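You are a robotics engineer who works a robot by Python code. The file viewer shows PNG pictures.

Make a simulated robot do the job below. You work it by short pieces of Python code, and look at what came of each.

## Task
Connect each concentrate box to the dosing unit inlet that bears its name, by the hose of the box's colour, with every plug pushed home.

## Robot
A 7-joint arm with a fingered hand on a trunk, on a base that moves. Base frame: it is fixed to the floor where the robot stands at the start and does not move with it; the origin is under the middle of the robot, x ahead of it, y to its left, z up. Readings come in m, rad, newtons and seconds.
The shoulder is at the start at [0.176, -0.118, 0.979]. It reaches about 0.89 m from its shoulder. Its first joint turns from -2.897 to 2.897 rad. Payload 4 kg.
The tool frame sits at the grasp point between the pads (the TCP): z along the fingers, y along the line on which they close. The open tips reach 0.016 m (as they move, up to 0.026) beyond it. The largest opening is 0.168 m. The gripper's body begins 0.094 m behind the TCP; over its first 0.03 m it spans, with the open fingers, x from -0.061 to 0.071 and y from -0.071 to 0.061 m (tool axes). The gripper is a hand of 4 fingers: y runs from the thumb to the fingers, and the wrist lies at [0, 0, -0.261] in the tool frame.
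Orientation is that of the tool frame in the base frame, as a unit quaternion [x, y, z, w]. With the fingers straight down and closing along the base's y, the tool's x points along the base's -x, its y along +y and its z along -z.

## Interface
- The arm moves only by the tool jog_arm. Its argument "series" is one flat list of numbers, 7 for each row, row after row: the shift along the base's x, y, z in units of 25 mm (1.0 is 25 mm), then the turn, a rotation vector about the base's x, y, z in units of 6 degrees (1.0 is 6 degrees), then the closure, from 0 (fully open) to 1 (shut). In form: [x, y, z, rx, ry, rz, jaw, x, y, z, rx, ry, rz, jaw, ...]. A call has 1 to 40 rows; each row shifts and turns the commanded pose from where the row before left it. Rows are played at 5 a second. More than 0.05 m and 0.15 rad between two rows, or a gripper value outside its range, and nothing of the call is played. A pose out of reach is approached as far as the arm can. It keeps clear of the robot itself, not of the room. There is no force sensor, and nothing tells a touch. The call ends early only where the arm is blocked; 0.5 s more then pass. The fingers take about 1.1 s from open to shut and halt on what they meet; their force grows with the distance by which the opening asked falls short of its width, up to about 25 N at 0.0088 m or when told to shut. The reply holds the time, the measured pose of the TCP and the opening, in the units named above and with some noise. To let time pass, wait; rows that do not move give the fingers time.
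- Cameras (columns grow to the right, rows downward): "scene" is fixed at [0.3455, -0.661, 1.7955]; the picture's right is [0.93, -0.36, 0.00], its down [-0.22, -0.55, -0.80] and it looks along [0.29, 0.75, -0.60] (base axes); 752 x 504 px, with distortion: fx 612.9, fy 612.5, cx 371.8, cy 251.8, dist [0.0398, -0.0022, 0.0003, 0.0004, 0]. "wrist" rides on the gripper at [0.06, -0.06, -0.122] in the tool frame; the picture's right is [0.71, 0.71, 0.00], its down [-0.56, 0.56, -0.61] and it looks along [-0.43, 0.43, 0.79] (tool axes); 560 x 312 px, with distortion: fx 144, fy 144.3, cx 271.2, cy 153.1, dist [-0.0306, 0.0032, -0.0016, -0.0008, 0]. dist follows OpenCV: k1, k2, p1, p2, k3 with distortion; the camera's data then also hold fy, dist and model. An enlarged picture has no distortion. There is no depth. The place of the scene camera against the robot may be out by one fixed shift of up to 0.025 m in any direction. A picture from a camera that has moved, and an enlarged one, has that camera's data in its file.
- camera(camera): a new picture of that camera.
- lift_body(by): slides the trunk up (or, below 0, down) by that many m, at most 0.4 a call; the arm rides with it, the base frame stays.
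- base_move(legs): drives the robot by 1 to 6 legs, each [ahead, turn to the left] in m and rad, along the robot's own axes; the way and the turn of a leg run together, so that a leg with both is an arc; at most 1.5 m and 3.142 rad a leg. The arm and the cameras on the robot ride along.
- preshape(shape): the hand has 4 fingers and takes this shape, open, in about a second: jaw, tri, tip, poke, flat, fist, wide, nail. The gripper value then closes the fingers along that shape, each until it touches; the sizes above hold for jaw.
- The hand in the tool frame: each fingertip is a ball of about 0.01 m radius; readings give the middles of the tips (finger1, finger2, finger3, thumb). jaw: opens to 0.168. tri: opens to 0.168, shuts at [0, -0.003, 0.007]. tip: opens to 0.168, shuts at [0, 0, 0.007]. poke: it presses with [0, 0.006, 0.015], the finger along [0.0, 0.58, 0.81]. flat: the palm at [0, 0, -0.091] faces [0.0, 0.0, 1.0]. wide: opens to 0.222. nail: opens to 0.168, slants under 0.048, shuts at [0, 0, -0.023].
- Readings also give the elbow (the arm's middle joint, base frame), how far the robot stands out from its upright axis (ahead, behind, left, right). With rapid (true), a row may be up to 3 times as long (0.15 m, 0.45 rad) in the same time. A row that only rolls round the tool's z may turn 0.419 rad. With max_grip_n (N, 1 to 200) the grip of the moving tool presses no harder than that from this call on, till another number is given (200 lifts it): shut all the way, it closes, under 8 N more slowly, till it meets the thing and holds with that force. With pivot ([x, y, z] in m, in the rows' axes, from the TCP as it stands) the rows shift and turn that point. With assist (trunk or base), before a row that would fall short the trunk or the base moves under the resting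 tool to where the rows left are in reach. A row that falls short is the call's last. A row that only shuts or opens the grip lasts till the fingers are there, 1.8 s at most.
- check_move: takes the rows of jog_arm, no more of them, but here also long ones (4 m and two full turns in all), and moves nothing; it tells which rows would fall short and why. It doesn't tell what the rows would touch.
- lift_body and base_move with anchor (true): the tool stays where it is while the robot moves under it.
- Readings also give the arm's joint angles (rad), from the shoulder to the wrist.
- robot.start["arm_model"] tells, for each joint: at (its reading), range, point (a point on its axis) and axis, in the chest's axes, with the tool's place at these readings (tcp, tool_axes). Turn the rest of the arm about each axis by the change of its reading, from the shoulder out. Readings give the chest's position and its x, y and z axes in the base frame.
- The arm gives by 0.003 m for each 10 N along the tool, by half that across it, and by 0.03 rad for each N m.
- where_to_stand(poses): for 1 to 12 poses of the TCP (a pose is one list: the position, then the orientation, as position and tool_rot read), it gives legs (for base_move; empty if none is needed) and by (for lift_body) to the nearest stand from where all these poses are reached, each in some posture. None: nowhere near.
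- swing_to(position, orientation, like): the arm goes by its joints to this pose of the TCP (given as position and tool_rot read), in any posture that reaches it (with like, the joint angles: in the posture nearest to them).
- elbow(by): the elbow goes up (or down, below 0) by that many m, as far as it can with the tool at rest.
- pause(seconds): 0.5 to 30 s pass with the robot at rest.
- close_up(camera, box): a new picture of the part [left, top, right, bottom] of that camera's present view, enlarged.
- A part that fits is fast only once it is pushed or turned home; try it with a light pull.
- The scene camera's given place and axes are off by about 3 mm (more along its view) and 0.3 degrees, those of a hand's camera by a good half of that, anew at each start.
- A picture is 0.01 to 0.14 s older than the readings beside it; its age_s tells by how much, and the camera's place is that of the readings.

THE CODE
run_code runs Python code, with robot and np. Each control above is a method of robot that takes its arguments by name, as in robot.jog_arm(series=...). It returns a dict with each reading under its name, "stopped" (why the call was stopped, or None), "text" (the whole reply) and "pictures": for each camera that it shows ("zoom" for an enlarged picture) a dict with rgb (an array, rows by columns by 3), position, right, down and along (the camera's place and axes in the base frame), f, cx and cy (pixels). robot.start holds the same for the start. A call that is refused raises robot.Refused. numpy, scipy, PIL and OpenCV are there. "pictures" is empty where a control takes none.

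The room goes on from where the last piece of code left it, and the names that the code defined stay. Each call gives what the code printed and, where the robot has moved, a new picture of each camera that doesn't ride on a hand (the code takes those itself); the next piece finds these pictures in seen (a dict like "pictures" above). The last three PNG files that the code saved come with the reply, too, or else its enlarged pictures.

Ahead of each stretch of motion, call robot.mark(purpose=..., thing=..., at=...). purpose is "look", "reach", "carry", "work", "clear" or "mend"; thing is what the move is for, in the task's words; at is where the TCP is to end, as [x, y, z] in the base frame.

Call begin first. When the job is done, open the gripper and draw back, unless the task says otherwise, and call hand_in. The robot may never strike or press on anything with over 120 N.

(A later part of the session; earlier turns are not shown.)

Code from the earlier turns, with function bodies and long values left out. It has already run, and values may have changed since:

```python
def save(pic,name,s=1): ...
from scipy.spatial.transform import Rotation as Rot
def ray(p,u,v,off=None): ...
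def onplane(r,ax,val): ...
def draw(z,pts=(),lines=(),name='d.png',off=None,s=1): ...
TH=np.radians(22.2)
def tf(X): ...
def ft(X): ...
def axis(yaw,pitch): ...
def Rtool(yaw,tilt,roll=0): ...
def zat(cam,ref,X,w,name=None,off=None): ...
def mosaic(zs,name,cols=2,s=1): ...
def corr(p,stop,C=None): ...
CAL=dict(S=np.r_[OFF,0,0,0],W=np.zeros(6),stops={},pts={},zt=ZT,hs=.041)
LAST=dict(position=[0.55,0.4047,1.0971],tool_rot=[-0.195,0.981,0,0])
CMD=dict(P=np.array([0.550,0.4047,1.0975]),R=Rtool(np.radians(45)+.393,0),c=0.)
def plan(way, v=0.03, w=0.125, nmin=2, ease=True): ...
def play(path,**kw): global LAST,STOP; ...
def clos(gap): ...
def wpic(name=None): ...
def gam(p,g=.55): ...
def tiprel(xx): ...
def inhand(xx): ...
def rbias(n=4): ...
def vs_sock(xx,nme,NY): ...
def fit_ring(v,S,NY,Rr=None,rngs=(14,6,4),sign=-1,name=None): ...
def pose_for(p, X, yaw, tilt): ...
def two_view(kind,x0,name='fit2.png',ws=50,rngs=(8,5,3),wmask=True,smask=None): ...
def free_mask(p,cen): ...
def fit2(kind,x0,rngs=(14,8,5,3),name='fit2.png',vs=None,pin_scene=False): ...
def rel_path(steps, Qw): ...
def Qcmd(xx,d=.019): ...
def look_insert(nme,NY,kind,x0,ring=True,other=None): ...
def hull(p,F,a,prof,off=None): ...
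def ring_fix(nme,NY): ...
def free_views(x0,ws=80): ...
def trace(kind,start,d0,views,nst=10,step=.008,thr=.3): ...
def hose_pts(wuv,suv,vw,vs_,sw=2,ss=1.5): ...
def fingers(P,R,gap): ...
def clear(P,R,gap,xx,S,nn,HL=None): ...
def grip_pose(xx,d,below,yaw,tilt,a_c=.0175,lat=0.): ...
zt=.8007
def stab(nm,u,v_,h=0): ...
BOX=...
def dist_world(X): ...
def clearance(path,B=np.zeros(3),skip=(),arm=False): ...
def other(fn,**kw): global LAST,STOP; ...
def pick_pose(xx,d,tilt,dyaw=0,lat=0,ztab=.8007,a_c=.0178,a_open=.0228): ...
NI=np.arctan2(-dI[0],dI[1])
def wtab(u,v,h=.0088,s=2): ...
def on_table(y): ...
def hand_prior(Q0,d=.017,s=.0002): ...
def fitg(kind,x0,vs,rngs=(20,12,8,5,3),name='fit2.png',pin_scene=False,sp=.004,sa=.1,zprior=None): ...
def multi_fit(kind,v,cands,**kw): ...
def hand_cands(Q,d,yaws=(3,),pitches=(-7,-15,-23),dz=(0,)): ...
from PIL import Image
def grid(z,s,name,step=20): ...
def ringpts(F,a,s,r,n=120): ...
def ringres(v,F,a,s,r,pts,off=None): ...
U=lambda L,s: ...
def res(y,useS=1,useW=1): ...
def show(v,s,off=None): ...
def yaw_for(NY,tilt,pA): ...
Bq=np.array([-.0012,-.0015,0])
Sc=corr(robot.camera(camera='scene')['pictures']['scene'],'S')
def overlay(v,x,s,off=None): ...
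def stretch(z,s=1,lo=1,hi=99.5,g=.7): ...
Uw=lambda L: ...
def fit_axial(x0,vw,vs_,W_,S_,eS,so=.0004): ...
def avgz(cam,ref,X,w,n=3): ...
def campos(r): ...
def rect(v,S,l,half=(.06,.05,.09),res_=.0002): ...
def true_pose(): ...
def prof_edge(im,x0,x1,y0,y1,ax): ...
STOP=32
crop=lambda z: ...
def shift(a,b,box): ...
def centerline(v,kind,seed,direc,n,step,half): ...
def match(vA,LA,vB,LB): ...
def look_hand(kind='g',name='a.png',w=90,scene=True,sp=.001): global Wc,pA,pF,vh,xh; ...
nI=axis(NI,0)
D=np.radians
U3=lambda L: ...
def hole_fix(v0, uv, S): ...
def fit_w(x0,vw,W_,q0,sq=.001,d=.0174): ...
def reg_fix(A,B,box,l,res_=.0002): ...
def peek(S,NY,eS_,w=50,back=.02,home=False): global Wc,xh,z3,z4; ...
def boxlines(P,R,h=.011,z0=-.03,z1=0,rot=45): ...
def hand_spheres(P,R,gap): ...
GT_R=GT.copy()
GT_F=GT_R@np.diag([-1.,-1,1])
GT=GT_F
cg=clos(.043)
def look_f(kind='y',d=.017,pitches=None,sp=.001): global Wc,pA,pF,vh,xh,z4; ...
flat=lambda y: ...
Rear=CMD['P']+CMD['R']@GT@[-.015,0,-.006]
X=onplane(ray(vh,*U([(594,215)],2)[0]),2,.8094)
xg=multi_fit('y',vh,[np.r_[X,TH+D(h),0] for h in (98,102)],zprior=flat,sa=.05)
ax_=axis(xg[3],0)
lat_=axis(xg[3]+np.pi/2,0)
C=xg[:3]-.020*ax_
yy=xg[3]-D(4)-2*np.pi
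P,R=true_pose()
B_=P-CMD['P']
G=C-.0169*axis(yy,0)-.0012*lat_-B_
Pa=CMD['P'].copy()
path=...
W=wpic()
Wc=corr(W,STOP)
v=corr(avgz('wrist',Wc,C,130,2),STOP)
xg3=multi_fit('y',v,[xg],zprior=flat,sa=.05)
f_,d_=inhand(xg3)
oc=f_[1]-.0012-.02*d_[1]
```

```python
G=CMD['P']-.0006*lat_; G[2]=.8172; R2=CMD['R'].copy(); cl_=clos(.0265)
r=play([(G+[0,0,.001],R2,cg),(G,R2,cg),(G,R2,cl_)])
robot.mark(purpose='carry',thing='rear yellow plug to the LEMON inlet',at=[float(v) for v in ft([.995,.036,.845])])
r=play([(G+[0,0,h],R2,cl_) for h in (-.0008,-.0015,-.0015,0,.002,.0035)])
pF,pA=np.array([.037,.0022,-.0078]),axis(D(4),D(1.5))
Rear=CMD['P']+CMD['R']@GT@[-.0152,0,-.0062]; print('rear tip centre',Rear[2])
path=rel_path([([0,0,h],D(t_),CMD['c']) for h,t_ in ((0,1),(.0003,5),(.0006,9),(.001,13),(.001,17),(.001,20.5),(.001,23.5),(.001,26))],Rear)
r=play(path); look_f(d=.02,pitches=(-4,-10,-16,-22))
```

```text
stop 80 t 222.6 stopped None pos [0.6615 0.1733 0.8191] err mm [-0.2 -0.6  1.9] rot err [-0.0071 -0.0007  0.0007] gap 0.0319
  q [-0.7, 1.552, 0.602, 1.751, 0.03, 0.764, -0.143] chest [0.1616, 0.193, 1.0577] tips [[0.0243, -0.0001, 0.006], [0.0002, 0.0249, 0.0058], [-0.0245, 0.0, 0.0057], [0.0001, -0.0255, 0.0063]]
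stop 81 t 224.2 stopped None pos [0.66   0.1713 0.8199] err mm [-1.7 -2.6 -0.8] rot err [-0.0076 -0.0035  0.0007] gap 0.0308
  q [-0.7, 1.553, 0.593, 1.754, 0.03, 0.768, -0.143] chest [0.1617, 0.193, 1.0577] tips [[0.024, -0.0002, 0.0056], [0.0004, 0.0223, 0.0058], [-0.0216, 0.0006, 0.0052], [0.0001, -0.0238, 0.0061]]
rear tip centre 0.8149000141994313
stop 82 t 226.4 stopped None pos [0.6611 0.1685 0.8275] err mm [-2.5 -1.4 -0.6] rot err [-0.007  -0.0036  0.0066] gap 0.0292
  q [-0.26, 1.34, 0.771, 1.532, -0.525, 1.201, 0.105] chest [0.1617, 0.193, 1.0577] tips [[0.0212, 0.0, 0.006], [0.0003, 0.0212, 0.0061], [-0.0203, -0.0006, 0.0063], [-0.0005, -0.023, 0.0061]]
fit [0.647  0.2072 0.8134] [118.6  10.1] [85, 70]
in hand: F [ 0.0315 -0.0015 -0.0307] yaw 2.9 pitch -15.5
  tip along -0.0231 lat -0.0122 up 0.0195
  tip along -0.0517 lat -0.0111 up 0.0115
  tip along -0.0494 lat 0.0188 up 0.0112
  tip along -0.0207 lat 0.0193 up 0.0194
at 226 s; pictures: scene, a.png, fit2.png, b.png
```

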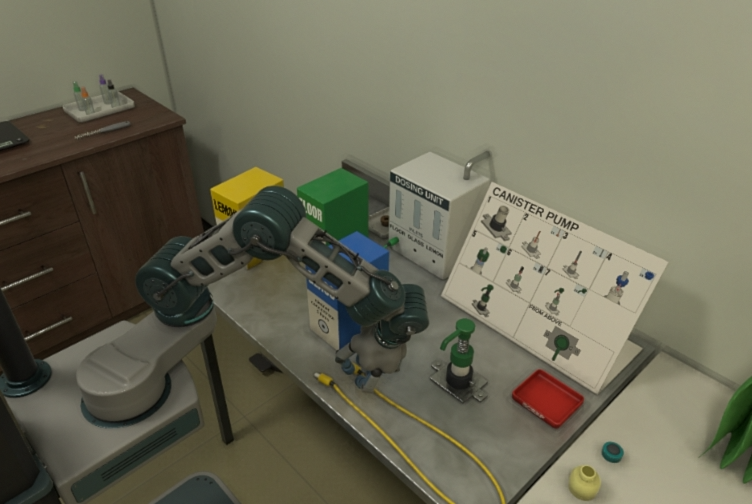

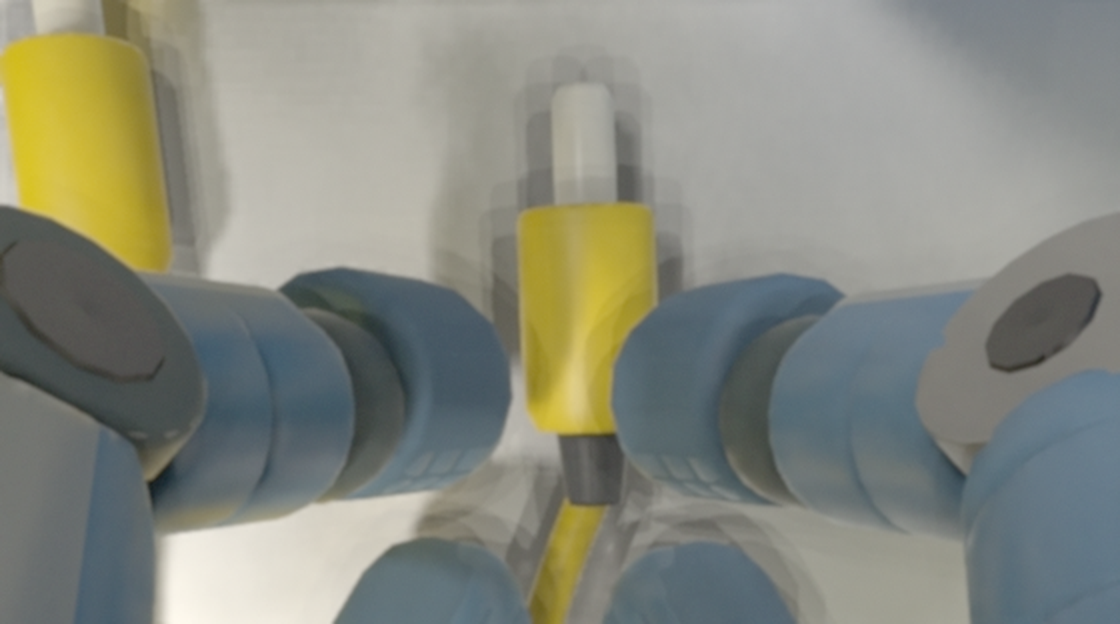

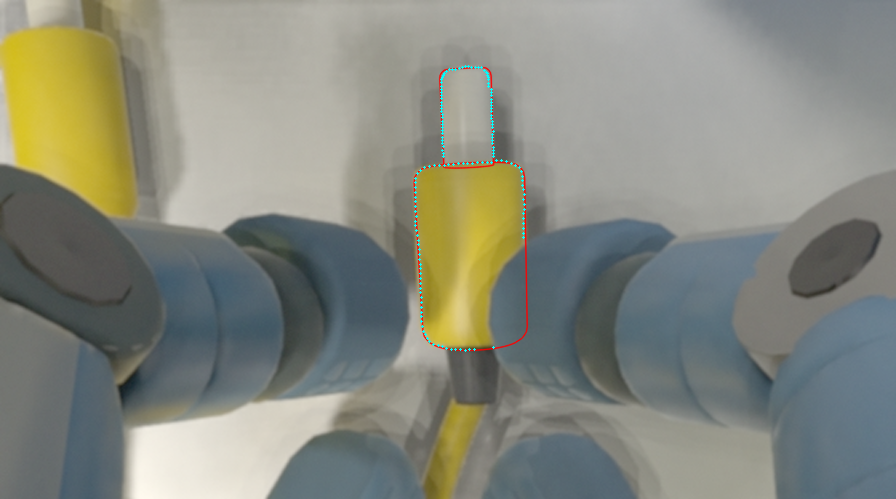

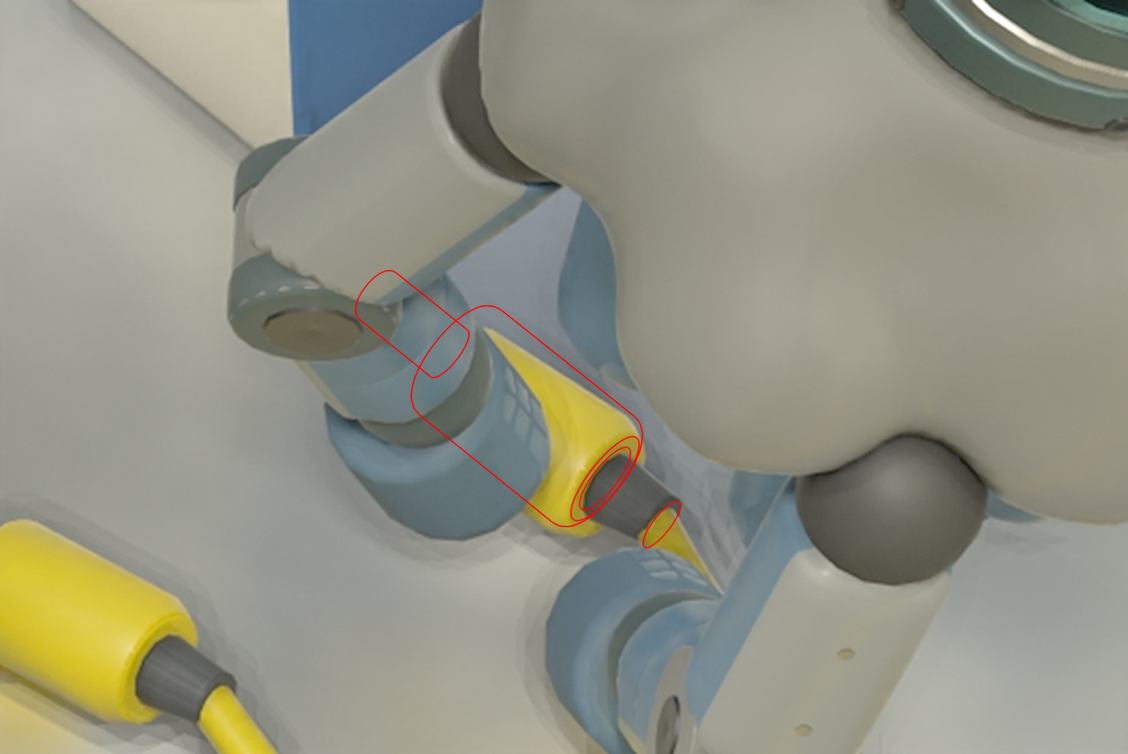

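```python
X=onplane(ray(vh,*U([(586,210)],2)[0]),2,.8094)
xg=multi_fit('y',vh,[np.r_[X,TH+D(h),0] for h in (95,100)],zprior=flat,sa=.05); print(tf(xg[:3]),np.degrees(xg[3]-TH))
S=robot.camera(camera='scene')['pictures']['scene']; zP=corr(avgz('scene',Sc,ft([.79,-.23,.87]),130,1),'S'); save(gam(zP,.8),'a.png',1.5)
zb=corr(avgz('scene',Sc,ft([.69,-.007,.80]),40,1),'S'); draw(gam(zb),lines=[([ft([.6895,.03,zt]),ft([.6895,-.007,zt]),ft([.72,-.007,zt])],(255,0,0)),([ft([.6895,-.007,zt]),ft([.6895,-.007,.83])],(255,0,0))],name='b.png')
```

```text
fit [0.647  0.2074 0.8095] [118.3   0. ] [84, 67]
[ 0.6774 -0.0524  0.8095] 96.10486914923467
at 226 s; pictures: fit2.png, a.png, b.png
```

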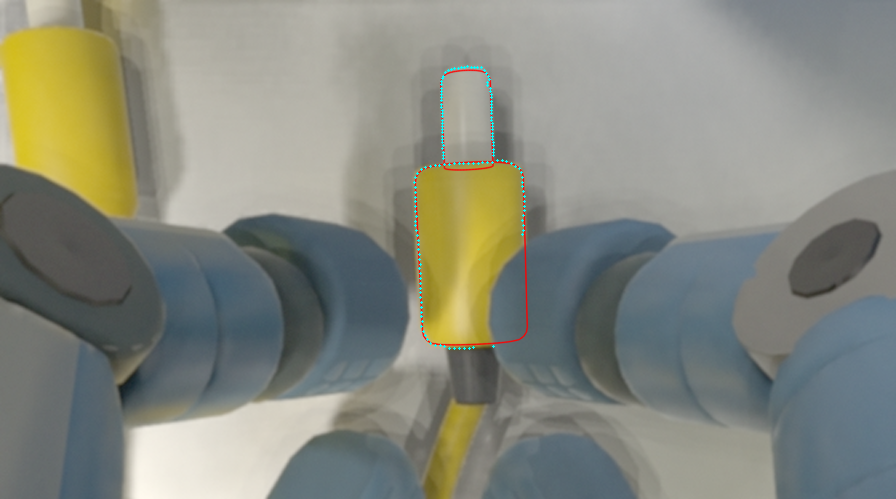

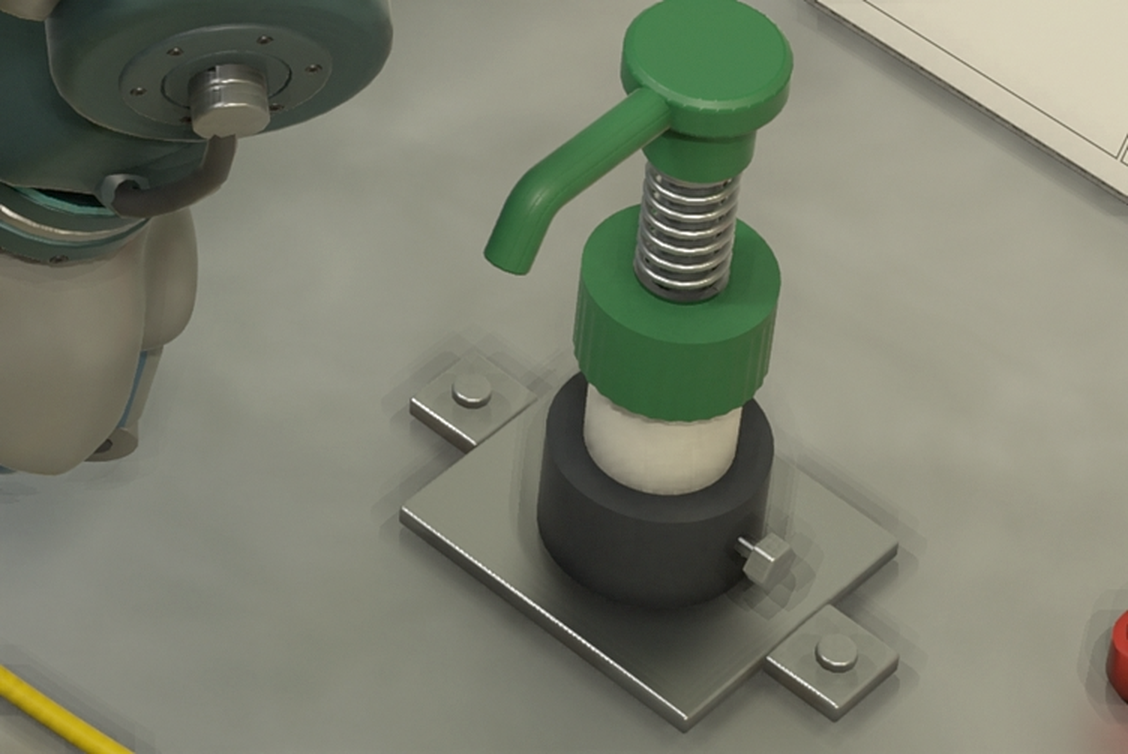

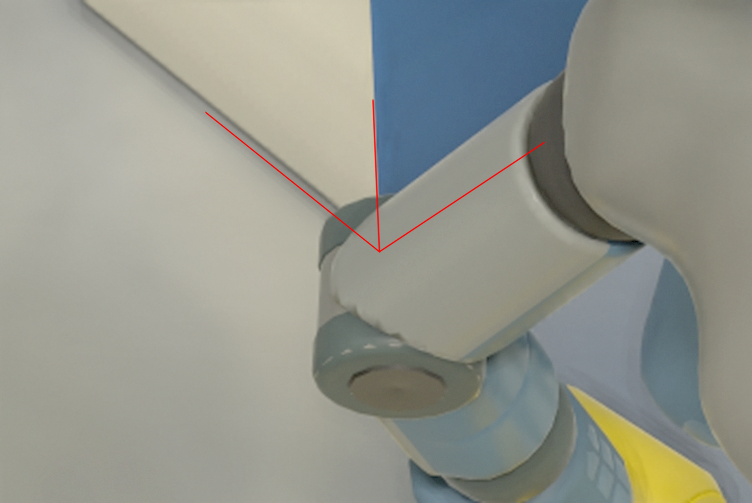

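```python
for nm,p,h in (('plate fl',(400,512),.807),('plate fr',(687,722),.807),('tab l1',(412,402),.807),('tab l2',(477,352),.807),('plate rr',(897,545),.807),('spout',(507,262),.925),('spout',(507,262),.94),('head',(707,50),.965)):
    print(nm,tf(onplane(ray(zP,*U([p],1.5)[0]),2,h)))
ax_=axis(xg[3],0); lat_=axis(xg[3]+np.pi/2,0); C=xg[:3]-.019*ax_; yy=xg[3]+D(2)-2*np.pi
P,R=true_pose(); B_=P-CMD['P']; B_[2]=0; print(B_)
G=C-.0169*axis(yy,0)-.0012*lat_-B_; G[2]=.8205; Pa=CMD['P'].copy()
path=[(Pa*(1-f_)+G*f_+[0,0,h],Rtool(yy,D(t_)),cc) for f_,h,t_,cc in ((.2,.005,23,clos(.034)),(.6,.009,17,cg),(.9,.009,10,cg),(1,.005,4,cg),(1,.002,0,cg),(1,0,-2,cg))]
clearance(path,B_,arm=True); print(tf(G))
T_=lambda h:TH+D(h)-2*np.pi
CMDs=dict(CMD); CMD.update(P=G.copy(),R=Rtool(yy,D(-2)),c=clos(.026))
turn=[(ft([.688,-.118,.819]),T_(97),D(-1),clos(.026)),(ft([.705,-.135,.819]),T_(72),0,clos(.026)),(ft([.735,-.12,.819]),T_(35),0,clos(.026)),(ft([.755,-.10,.819]),T_(10),0,clos(.026))]
p2=plan(turn,v=.012,w=.1); CMD.update(CMDs); clearance(p2,B_,arm=True); print(len(p2))
```

```text
plate fl [ 0.7764 -0.1962  0.807 ]
plate fr [ 0.777  -0.2849  0.807 ]
tab l1 [ 0.8051 -0.1742  0.807 ]
tab l2 [ 0.8293 -0.1741  0.807 ]
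plate rr [ 0.8551 -0.2851  0.807 ]
spout [ 0.7645 -0.2298  0.925 ]
spout [ 0.7526 -0.2388  0.94  ]
head [ 0.8144 -0.2413  0.965 ]
[ 0.0001 -0.0009  0.    ]
clear mm: {'blue': (4, 'cam', 3), 'pump': (46, 'knuckle', 0), 'table': (1, 'tip', 5)} [-0.68  1.52  0.59  1.76  0.03  0.77 -0.21]
[ 0.6832 -0.087   0.8205]
clear mm: {'blue': (-29, 'cam', 4), 'pump': (24, 'mid', 68), 'table': (0, 'tip', 52)} [0.55 2.36 2.06 1.33 1.47 2.01 3.  ]
80
at 226 s; pictures: none, as the robot has not moved
```

```python
yy=xg[3]+D(3.5); G=C-.0169*axis(yy,0)-.0012*lat_-B_; G[2]=.8205
robot.mark(purpose='mend',thing='rear yellow plug, slipped from the pinch',at=[float(v) for v in G])
path=[(Pa*(1-f_)+G*f_+[0,0,h],Rtool(yy,D(t_)),cc) for f_,h,t_,cc in ((.2,.005,23,clos(.034)),(.6,.009,17,cg),(.9,.009,10,cg),(1,.005,4,cg),(1,.002,0,cg),(1,0,-2,cg))]
clearance(path,B_,arm=True); r=play(path)
W=wpic(); Wc=corr(W,STOP); v=corr(avgz('wrist',Wc,C,130,2),STOP); save(gam(v),'a.png',2)
xg3=multi_fit('y',v,[xg],zprior=flat,sa=.05); f_,d_=inhand(xg3); tiprel(xg3); oc=f_[1]-.0012-.02*d_[1]; print('off centre mm',1000*oc)
T_=lambda h:TH+D(h)
CMDs=dict(CMD); CMD.update(c=clos(.026))
turn=[(ft([.689,-.120,.819]),T_(98),D(-1),clos(.026)),(ft([.705,-.135,.819]),T_(72),0,clos(.026)),(ft([.735,-.12,.819]),T_(35),0,clos(.026)),(ft([.755,-.10,.819]),T_(10),0,clos(.026))]
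p2=plan(turn,v=.012,w=.1); CMD.update(CMDs); clearance(p2,B_,arm=True); print(len(p2))
```

```text
clear mm: {'blue': (6, 'cam', 3), 'pump': (46, 'knuckle', 0), 'table': (1, 'tip', 5)} [-0.68  1.52  0.59  1.75  0.03  0.77 -0.24]
stop 83 t 228.0 stopped None pos [0.6654 0.1759 0.8215] err mm [-0.4 -1.9  1. ] rot err [-0.007  -0.003  -0.0007] gap 0.0438
  q [-0.71, 1.55, 0.588, 1.74, 0.033, 0.78, -0.241] chest [0.1614, 0.194, 1.0548] tips [[0.0317, 0.0, 0.0072], [-0.001, 0.0305, 0.0055], [-0.031, 0.0001, 0.0061], [-0.0009, -0.0317, 0.0075]]
fit [0.6459 0.2078 0.8095] [117.3   0. ] [115, 60]
in hand: F [ 0.0377 -0.0006 -0.0101] yaw -4.3 pitch 2.3
  tip along -0.0135 lat -0.0229 up 0.0035
  tip along -0.0580 lat -0.0247 up 0.0070
  tip along -0.0610 lat 0.0179 up 0.0065
  tip along -0.0175 lat 0.0224 up 0.0033
off centre mm -0.28782361427181763
clear mm: {'blue': (6, 'cam', 1), 'pump': (24, 'mid', 8), 'table': (0, 'tip', 2)} [-0.59  1.35  0.76  1.45 -0.    0.93  1.43]
20
at 228 s; pictures: scene, a.png, fit2.png
```

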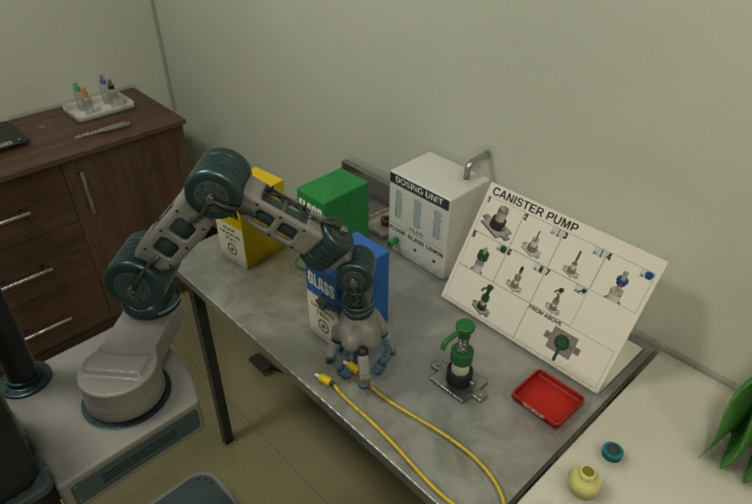

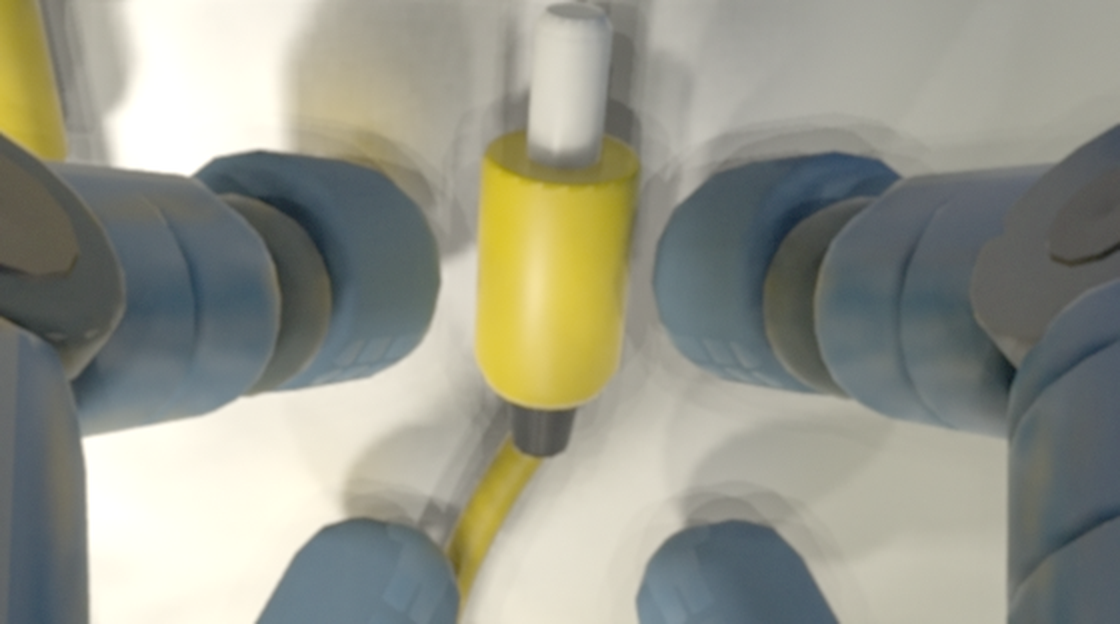

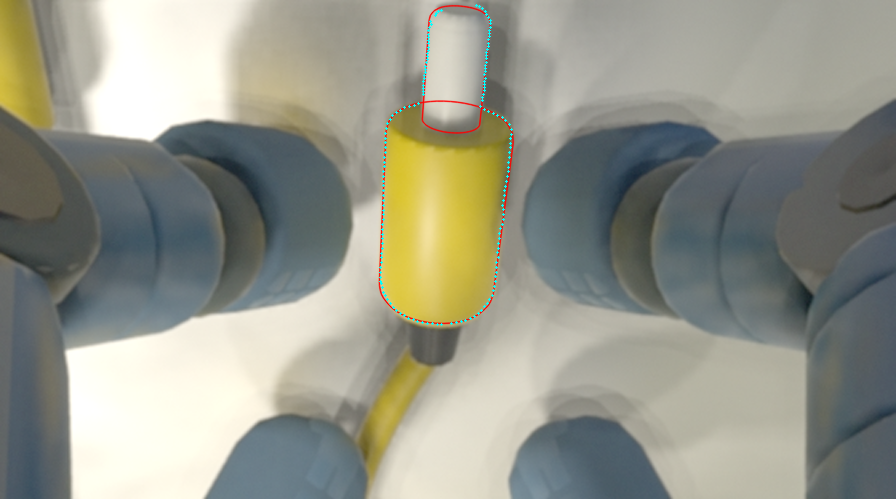

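```python
G=CMD['P']+.002*ax_-.0002*lat_; G[2]=.8180; R2=Rtool(yy,D(-5)); cl_=clos(.026)
r=play([(G+[0,0,.0012],R2,cg),(G,R2,cg),(G,R2,cl_)],max_grip_n=3)
r=play([(G+[0,0,h],R2,cl_) for h in (-.0008,-.0012,0)])
W=wpic(); Wc=corr(W,STOP); v=corr(avgz('wrist',Wc,C,130,1),STOP); save(gam(v),'c.png',2)
robot.mark(purpose='carry',thing='rear yellow plug to the LEMON inlet',at=[float(v) for v in ft([.995,.036,.845])])
turn=[(ft([.689,-.122,.8188]),T_(99),D(-4.5),cl_),(ft([.705,-.138,.8186]),T_(72),D(-4),cl_),(ft([.735,-.122,.8183]),T_(35),D(-3),cl_),(ft([.755,-.10,.818]),T_(10),D(-2),cl_)]
p2=plan(turn,v=.013,w=.11); clearance(p2,B_,arm=True); r=play(p2)
pF,pA=np.array([.036,0,-.0078]),axis(D(-3),D(2))
look_f(d=.019,pitches=(0,4)); z=zat('scene',Sc,ft([.68,-.22,.82]),260); save(gam(z,.8),'b.png',1.5)
```

```text
stop 84 t 229.2 stopped None pos [0.6634 0.179  0.8185] err mm [-1.7 -0.6  0.5] rot err [-0.0029 -0.005  -0.0009] gap 0.0326
  q [-0.752, 1.566, 0.576, 1.777, 0.065, 0.712, -0.236] chest [0.1612, 0.1942, 1.0548] tips [[0.0247, 0.0005, 0.0059], [-0.0002, 0.0259, 0.0061], [-0.0246, -0.0003, 0.0068], [-0.0005, -0.0243, 0.0064]]
stop 85 t 230.0 stopped None pos [0.6639 0.1789 0.818 ] err mm [-1.2 -0.7  0. ] rot err [-0.0029 -0.005  -0.0009] gap 0.0316
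  q [-0.75, 1.564, 0.578, 1.775, 0.065, 0.712, -0.236] chest [0.1611, 0.1942, 1.0548] tips [[0.025, -0.0002, 0.0055], [0.0005, 0.0208, 0.005], [-0.0205, 0.0002, 0.0046], [-0.0003, -0.0227, 0.0058]]
clear mm: {'blue': (4, 'cam', 3), 'pump': (23, 'mid', 8), 'table': (-2, 'tip', 0)} [-0.6   1.33  0.78  1.4   0.05  0.97  1.41]
stop 86 t 234.4 stopped None pos [0.7367 0.1907 0.82  ] err mm [-0.1 -2.   2. ] rot err [-0.003   0.0111 -0.0013] gap 0.0311
  q [-0.634, 1.365, 0.813, 1.363, 0.065, 0.993, 1.401] chest [0.1615, 0.1939, 1.0598] tips [[0.025, -0.0002, 0.0055], [0.0005, 0.0208, 0.005], [-0.0207, -0.0009, 0.0044], [0.0003, -0.0225, 0.0064]]
fit [0.7622 0.214  0.8124] [46.3  9.8] [66, 59]
in hand: F [ 0.035   0.0051 -0.0051] yaw 14.3 pitch 12.3
  tip along -0.0218 lat -0.0178 up 0.0041
  tip along -0.0516 lat -0.0075 up 0.0113
  tip along -0.0438 lat 0.0218 up 0.0106
  tip along -0.0156 lat 0.0149 up 0.0023
at 234 s; pictures: scene, a.png, fit2.png, b.png
```

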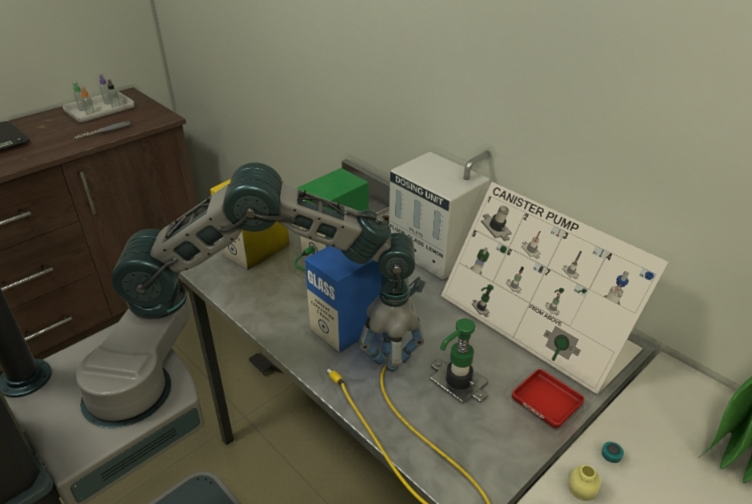

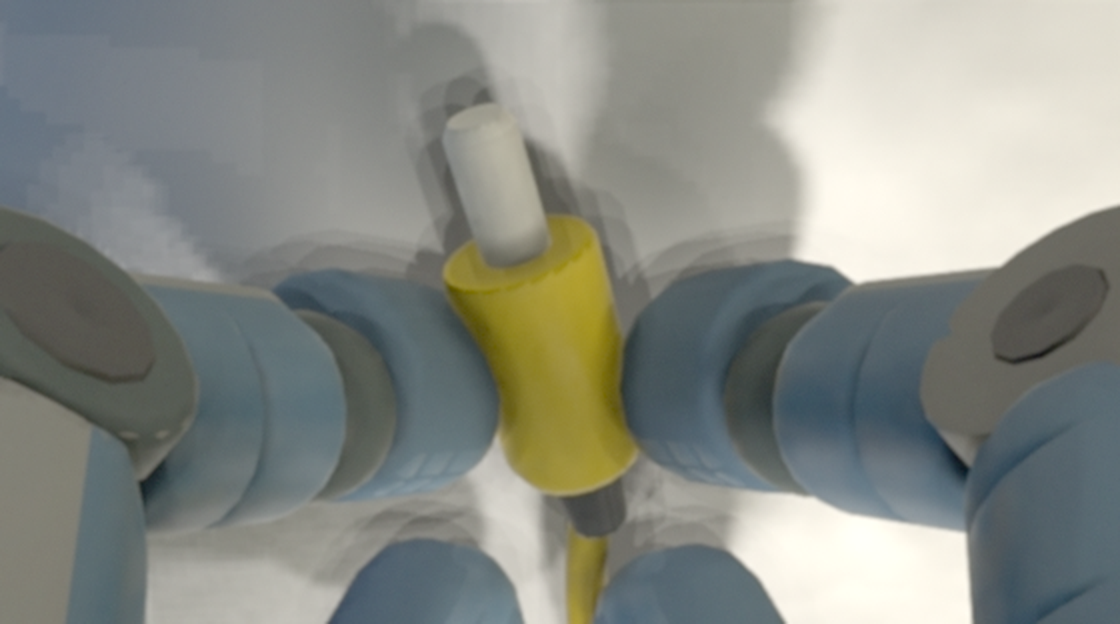

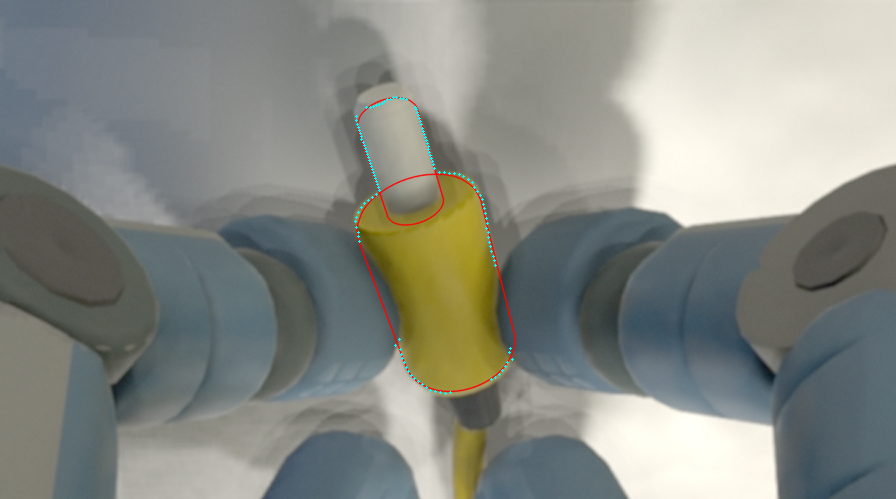

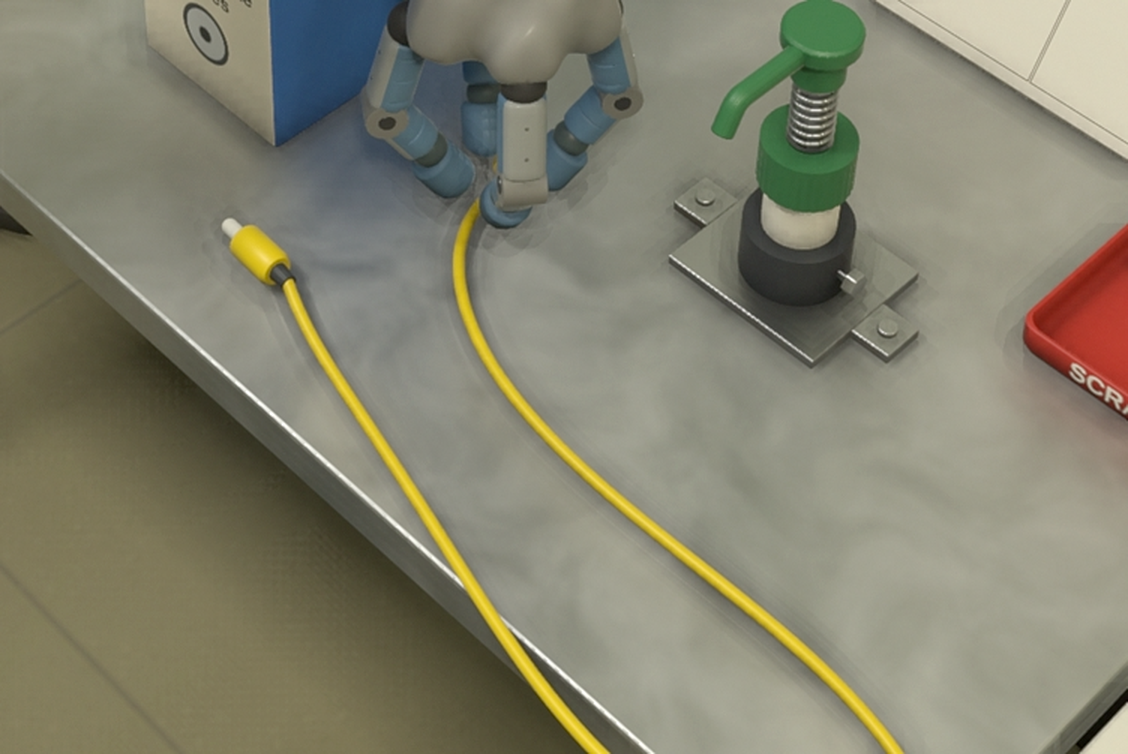

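```python
import inspect
S0=robot.camera(camera='scene')['pictures']['scene']
save(gam(S0,.7),'s.png',2)
W=wpic(); save(gam(W),'w.png',2.5)
look_f('y')
mosaic([np.array(Image.open('a.png')),np.array(Image.open('b.png'))],'c.png',2)
print(LAST['fingertips'], LAST['finger_gap'])
```

```text
fit [0.7625 0.2147 0.8105] [48.   0.4] [69, 63]
in hand: F [ 0.0358  0.0056 -0.0071] yaw 15.9 pitch 2.9
  tip along -0.0235 lat -0.0174 up 0.0025
  tip along -0.0537 lat -0.0062 up 0.0046
  tip along -0.0450 lat 0.0229 up 0.0052
  tip along -0.0161 lat 0.0151 up 0.0017
[[0.025, -0.0002, 0.0055], [0.0005, 0.0208, 0.005], [-0.0207, -0.0009, 0.0044], [0.0003, -0.0225, 0.0064]] 0.0311
at 234 s; pictures: a.png, fit2.png, b.png
```

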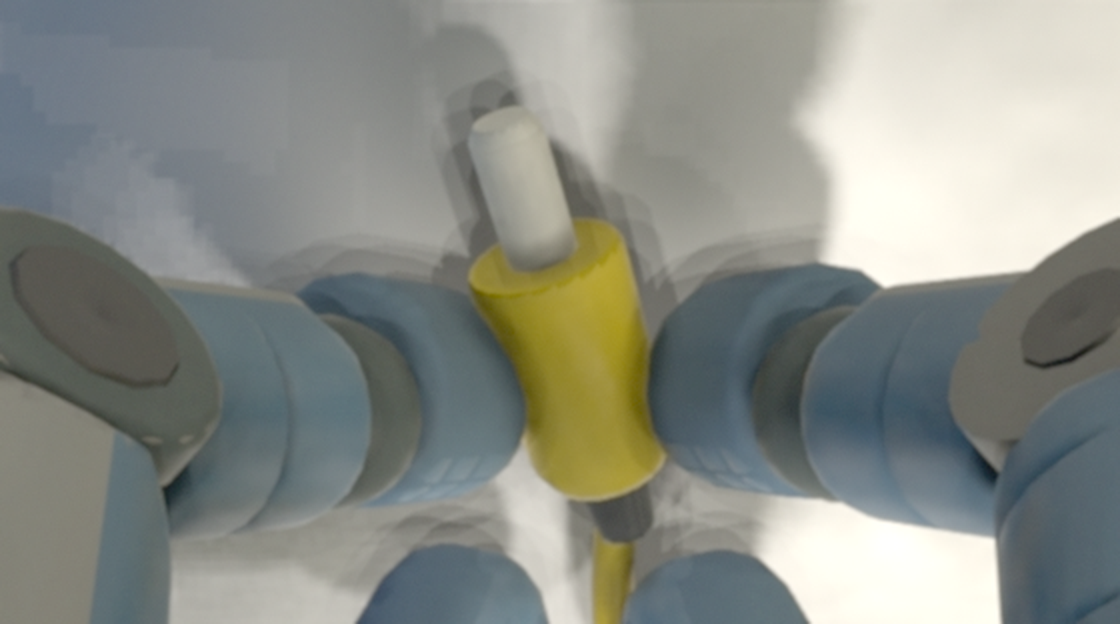

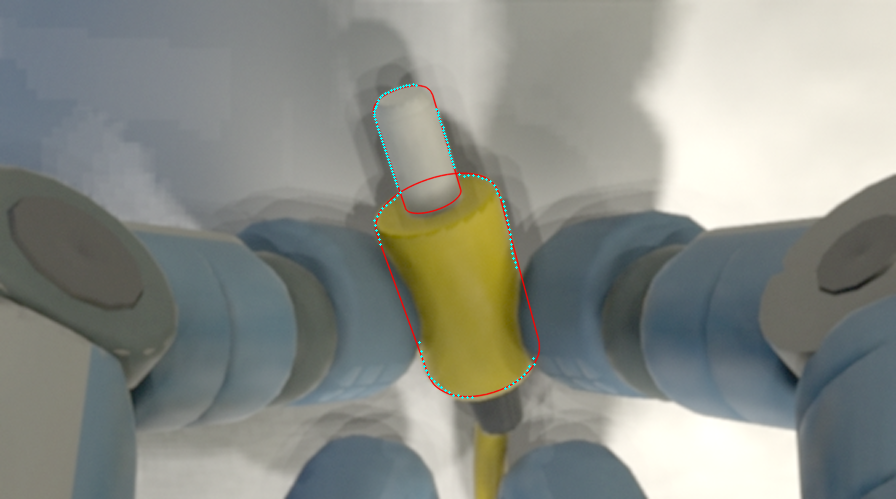

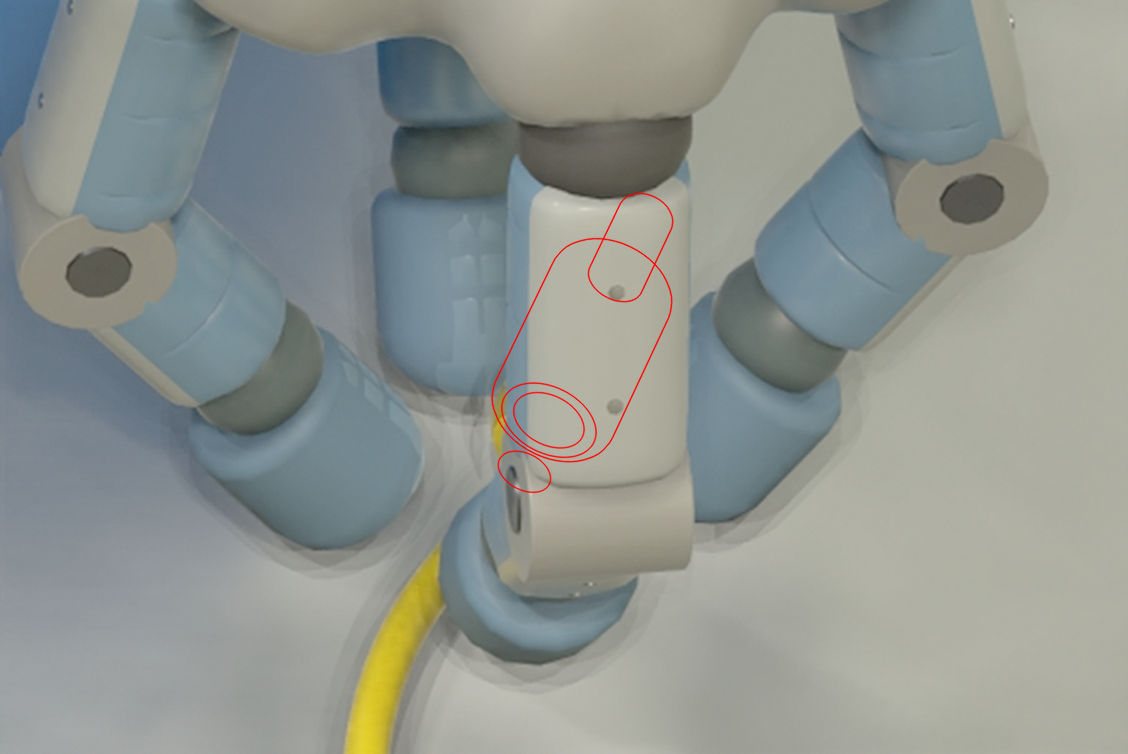

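View /tmp/s.png

```text
The path /tmp/s.png does not exist. Please provide a valid path.
```

```python
import os; print(os.getcwd())
save(gam(S0,.7),'s.png',2); save(gam(W),'w.png',2.5)
```

```text
/workdir/runs/start0
at 234 s; pictures: s.png, w.png
```

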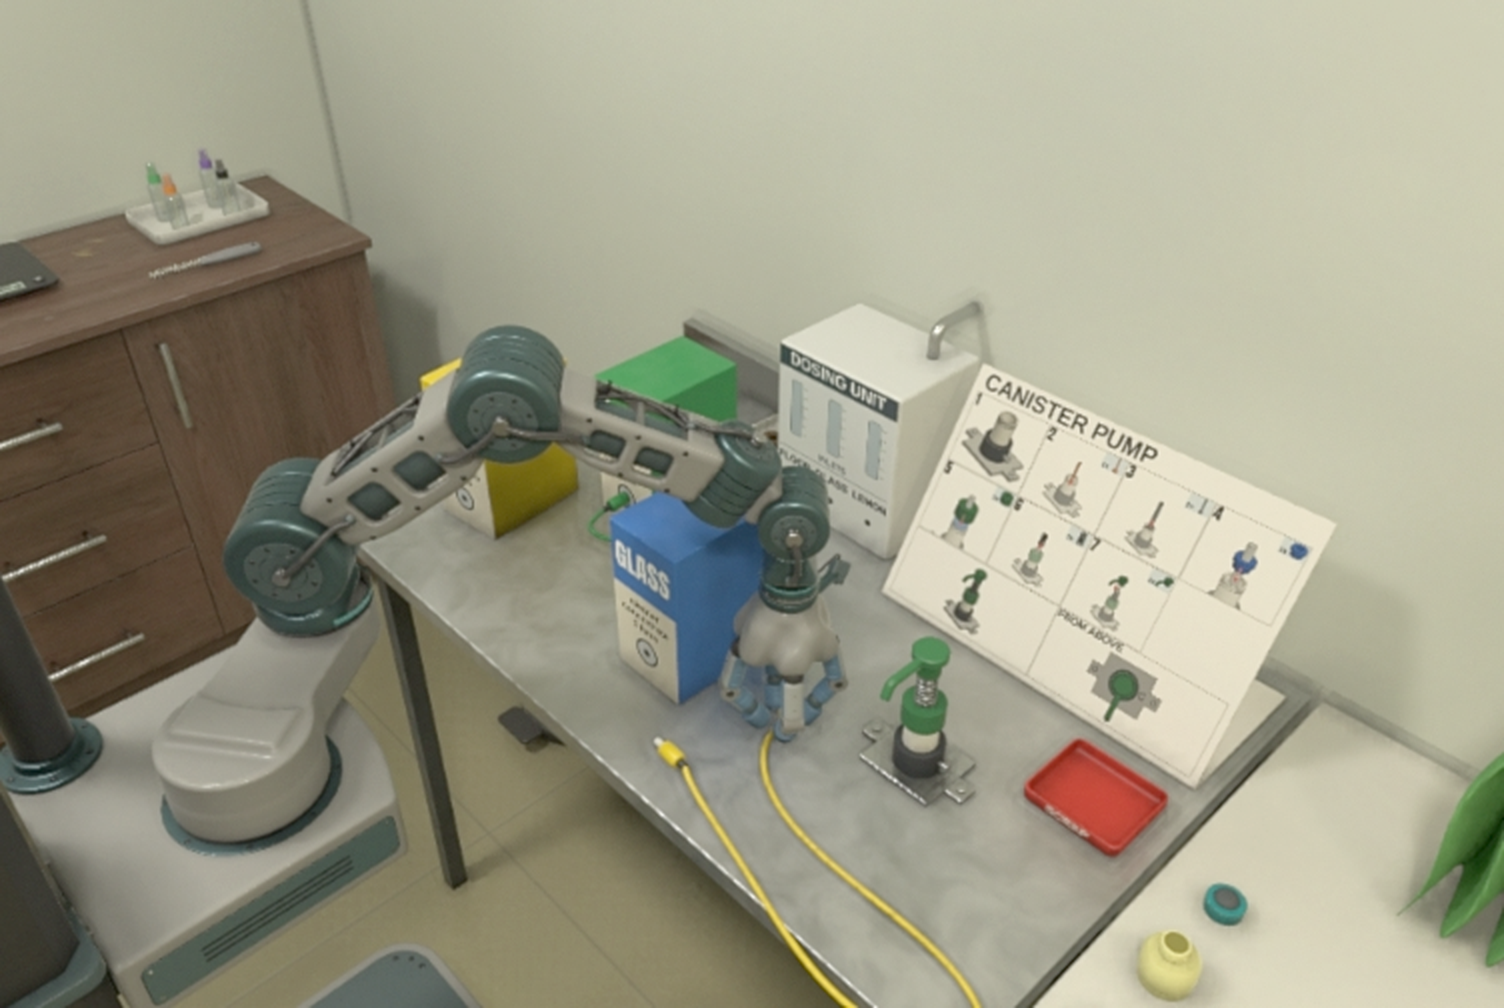

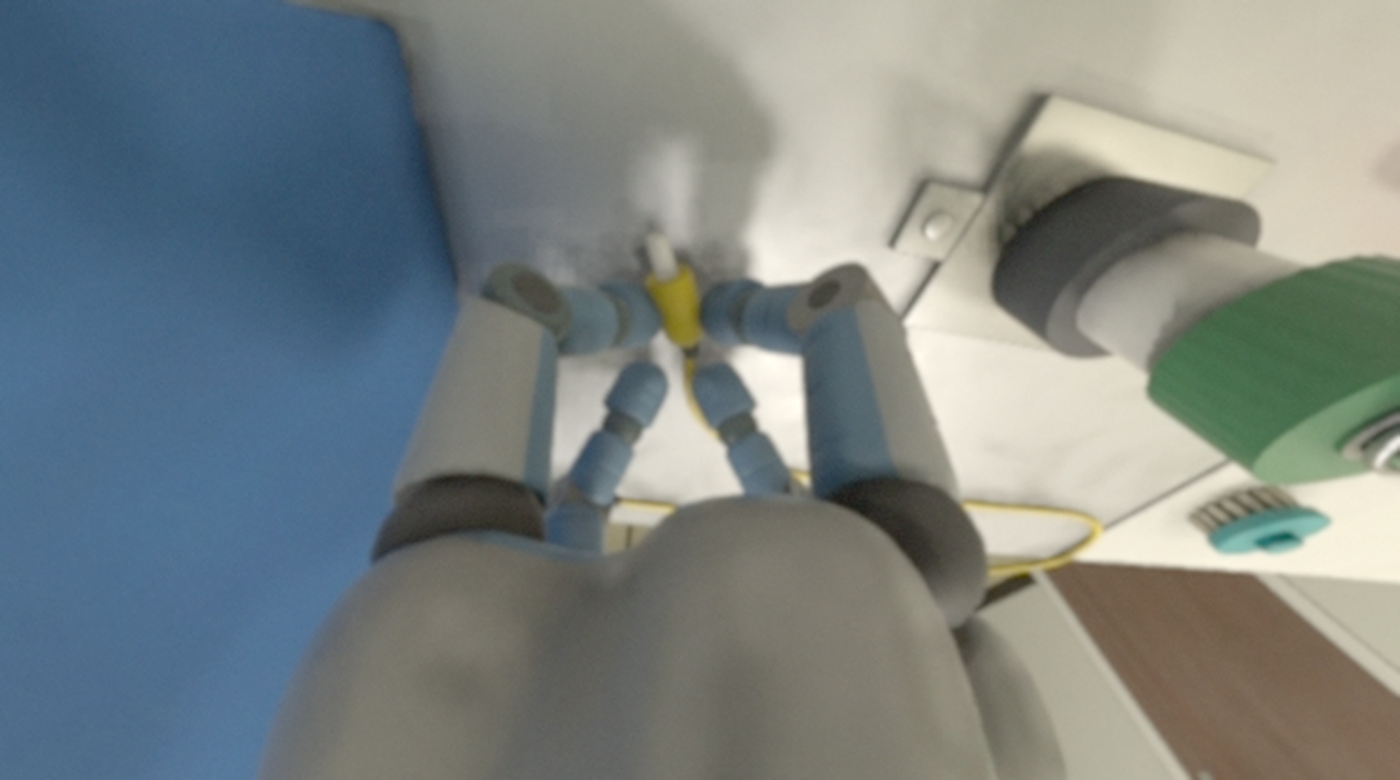

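```python
print(BOX)
def Rins(yaw,tilt,roll,G=None):
    G=GT if G is None else G
    return (Rot.from_euler('z',yaw)*Rot.from_euler('x',roll)*Rot.from_euler('y',-tilt)).as_matrix()@G.T
def minclear(P,R,gap=.024,skiptips=True):
    w=(9,'','')
    for nm,X,r_ in hand_spheres(P,R,gap):
        for k,d in dist_world(X).items():
            if nm=='tip' and k!='table': continue
            if d-r_<w[0]: w=(d-r_,nm,k)
    return w
for sock in ['Lin','Gin']:
  S=CAL['pts'][sock]
  for Gn,G_ in (('front',GT_F),('rear',GT_R)):
    print(sock,Gn)
    for tilt in (15,20,25,30,35,40,50,60,65):
        out=[]
        for roll in ((0,15,30,45,60) if sock=='Lin' else (0,-15,-30,-45)):
            R=Rins(NI,D(tilt),D(roll),G_); pa=axis(0,-D(tilt)); pf=np.array([.0165,0,-.007])+.0174*pa
            w=min([minclear(S-b*nI-R@G_@pf,R) for b in (0,.024)])
            out.append('%4d %-7s%-6s'%(round(w[0]*1e3),w[1],w[2][:5]))
        print('  tilt',tilt,'|'.join(out))
```

```text
{'blue': (0.6895, 0.841, -0.007, 0.097, 1.006, 0), 'green': (0.857, 1.008, 0.235, 0.34, 1.006, 1.3), 'yellow': (0.7045, 0.855, 0.376, 0.481, 1.006, 6.6), 'du': (1.044, 1.19, 0.002, 0.2, 1.04, 0)}
Lin front
  tilt 15  -37 cam    du    | -10 mid    du    | -10 mid    du    | -10 mid    du    | -10 cam    sign  
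  tilt 20  -23 cam    du    |  -8 cam    du    |  -6 mid    sign  | -10 mid    sign  |  -9 mid    sign  
  tilt 25   -9 cam    du    |  -5 cam    du    |  -5 mid    sign  | -10 mid    sign  | -15 wrist  pump  
  tilt 30    3 mid    du    |   3 mid    du    |  -2 mid    sign  | -10 mid    sign  | -18 wrist  pump  
  tilt 35  -12 j7     blue  | -13 j7     blue  |   2 mid    sign  |  -7 mid    sign  | -13 wrist  pump  
  tilt 40  -27 j7     blue  | -27 j7     blue  |  -1 j7     blue  |  -4 mid    sign  |  -9 mid    sign  
  tilt 50  -53 wrist  blue  | -54 wrist  blue  | -22 j7     blue  | -12 mid    table | -15 mid    table 
  tilt 60  -93 wrist  blue  | -64 wrist  blue  | -37 j7     blue  | -27 j7     blue  | -21 mid    table 
  tilt 65  -95 wrist  blue  | -70 wrist  blue  | -46 wrist  blue  | -37 j7     blue  | -27 j7     blue  
Lin rear
  tilt 15  -10 mid    du    | -10 mid    du    | -10 mid    du    | -10 mid    du    | -10 mid    du    
  tilt 20   -6 cam    blue  |  -6 cam    blue  |  -6 mid    sign  | -10 mid    sign  |  -9 mid    sign  
  tilt 25  -14 cam    blue  | -14 cam    blue  | -14 cam    blue  | -10 mid    sign  | -15 wrist  pump  
  tilt 30  -20 cam    blue  | -20 cam    blue  | -20 cam    blue  | -11 cam    blue  | -18 wrist  pump  
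  tilt 35  -25 cam    blue  | -25 cam    blue  | -25 cam    blue  | -22 cam    blue  | -13 cam    blue  
  tilt 40  -29 cam    blue  | -29 cam    blue  | -29 cam    blue  | -29 cam    blue  | -27 cam    blue  
  tilt 50  -53 wrist  blue  | -54 wrist  blue  | -33 cam    blue  | -33 cam    blue  | -33 cam    blue  
  tilt 60  -93 wrist  blue  | -64 wrist  blue  | -37 j7     blue  | -31 cam    blue  | -31 cam    blue  
  tilt 65  -95 wrist  blue  | -70 wrist  blue  | -46 wrist  blue  | -37 j7     blue  | -28 cam    blue  
Gin front
  tilt 15  -37 cam    du    | -37 cam    du    | -36 cam    du    | -46 j7     green 
  tilt 20  -23 cam    du    | -23 cam    du    | -23 cam    du    | -41 j7     green 
  tilt 25   -9 cam    du    |  -9 cam    du    | -10 cam    du    | -46 wrist  green 
  tilt 30    3 mid    du    |   3 mid    du    | -13 wrist  green | -55 wrist  green 
  tilt 35  -11 j7     blue  |   7 mid    du    | -17 wrist  green | -54 wrist  green 
  tilt 40  -25 j7     blue  |   9 tip    table | -12 wrist  green | -36 wrist  green 
  tilt 50  -48 wrist  blue  |  -6 wrist  blue  |  -6 mid    table | -12 mid    table 
  tilt 60  -47 wrist  blue  | -17 wrist  blue  | -17 mid    table | -21 mid    table 
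  tilt 65  -47 wrist  blue  | -22 wrist  blue  | -22 mid    table | -25 mid    table 
Gin rear
  tilt 15  -10 mid    du    | -10 mid    du    | -10 mid    du    | -46 j7     green 
  tilt 20   -6 mid    du    |  -6 mid    du    |  -6 mid    du    | -41 j7     green 
  tilt 25  -11 cam    blue  |  -2 mid    du    |  -6 wrist  green | -46 wrist  green 
  tilt 30  -11 cam    blue  |   3 mid    du    | -13 wrist  green | -55 wrist  green 
  tilt 35  -11 cam    blue  |   2 cam    blue  | -17 wrist  green | -54 wrist  green 
  tilt 40  -25 j7     blue  |  -2 cam    blue  | -12 wrist  green | -36 wrist  green 
  tilt 50  -48 wrist  blue  | -10 cam    blue  |  -9 cam    blue  | -12 mid    table 
  tilt 60  -47 wrist  blue  | -18 cam    blue  | -24 cam    blue  | -29 cam    blue  
  tilt 65  -47 wrist  blue  | -22 wrist  blue  | -28 cam    blue  | -28 cam    blue
at 234 s; pictures: none, as the robot has not moved
```

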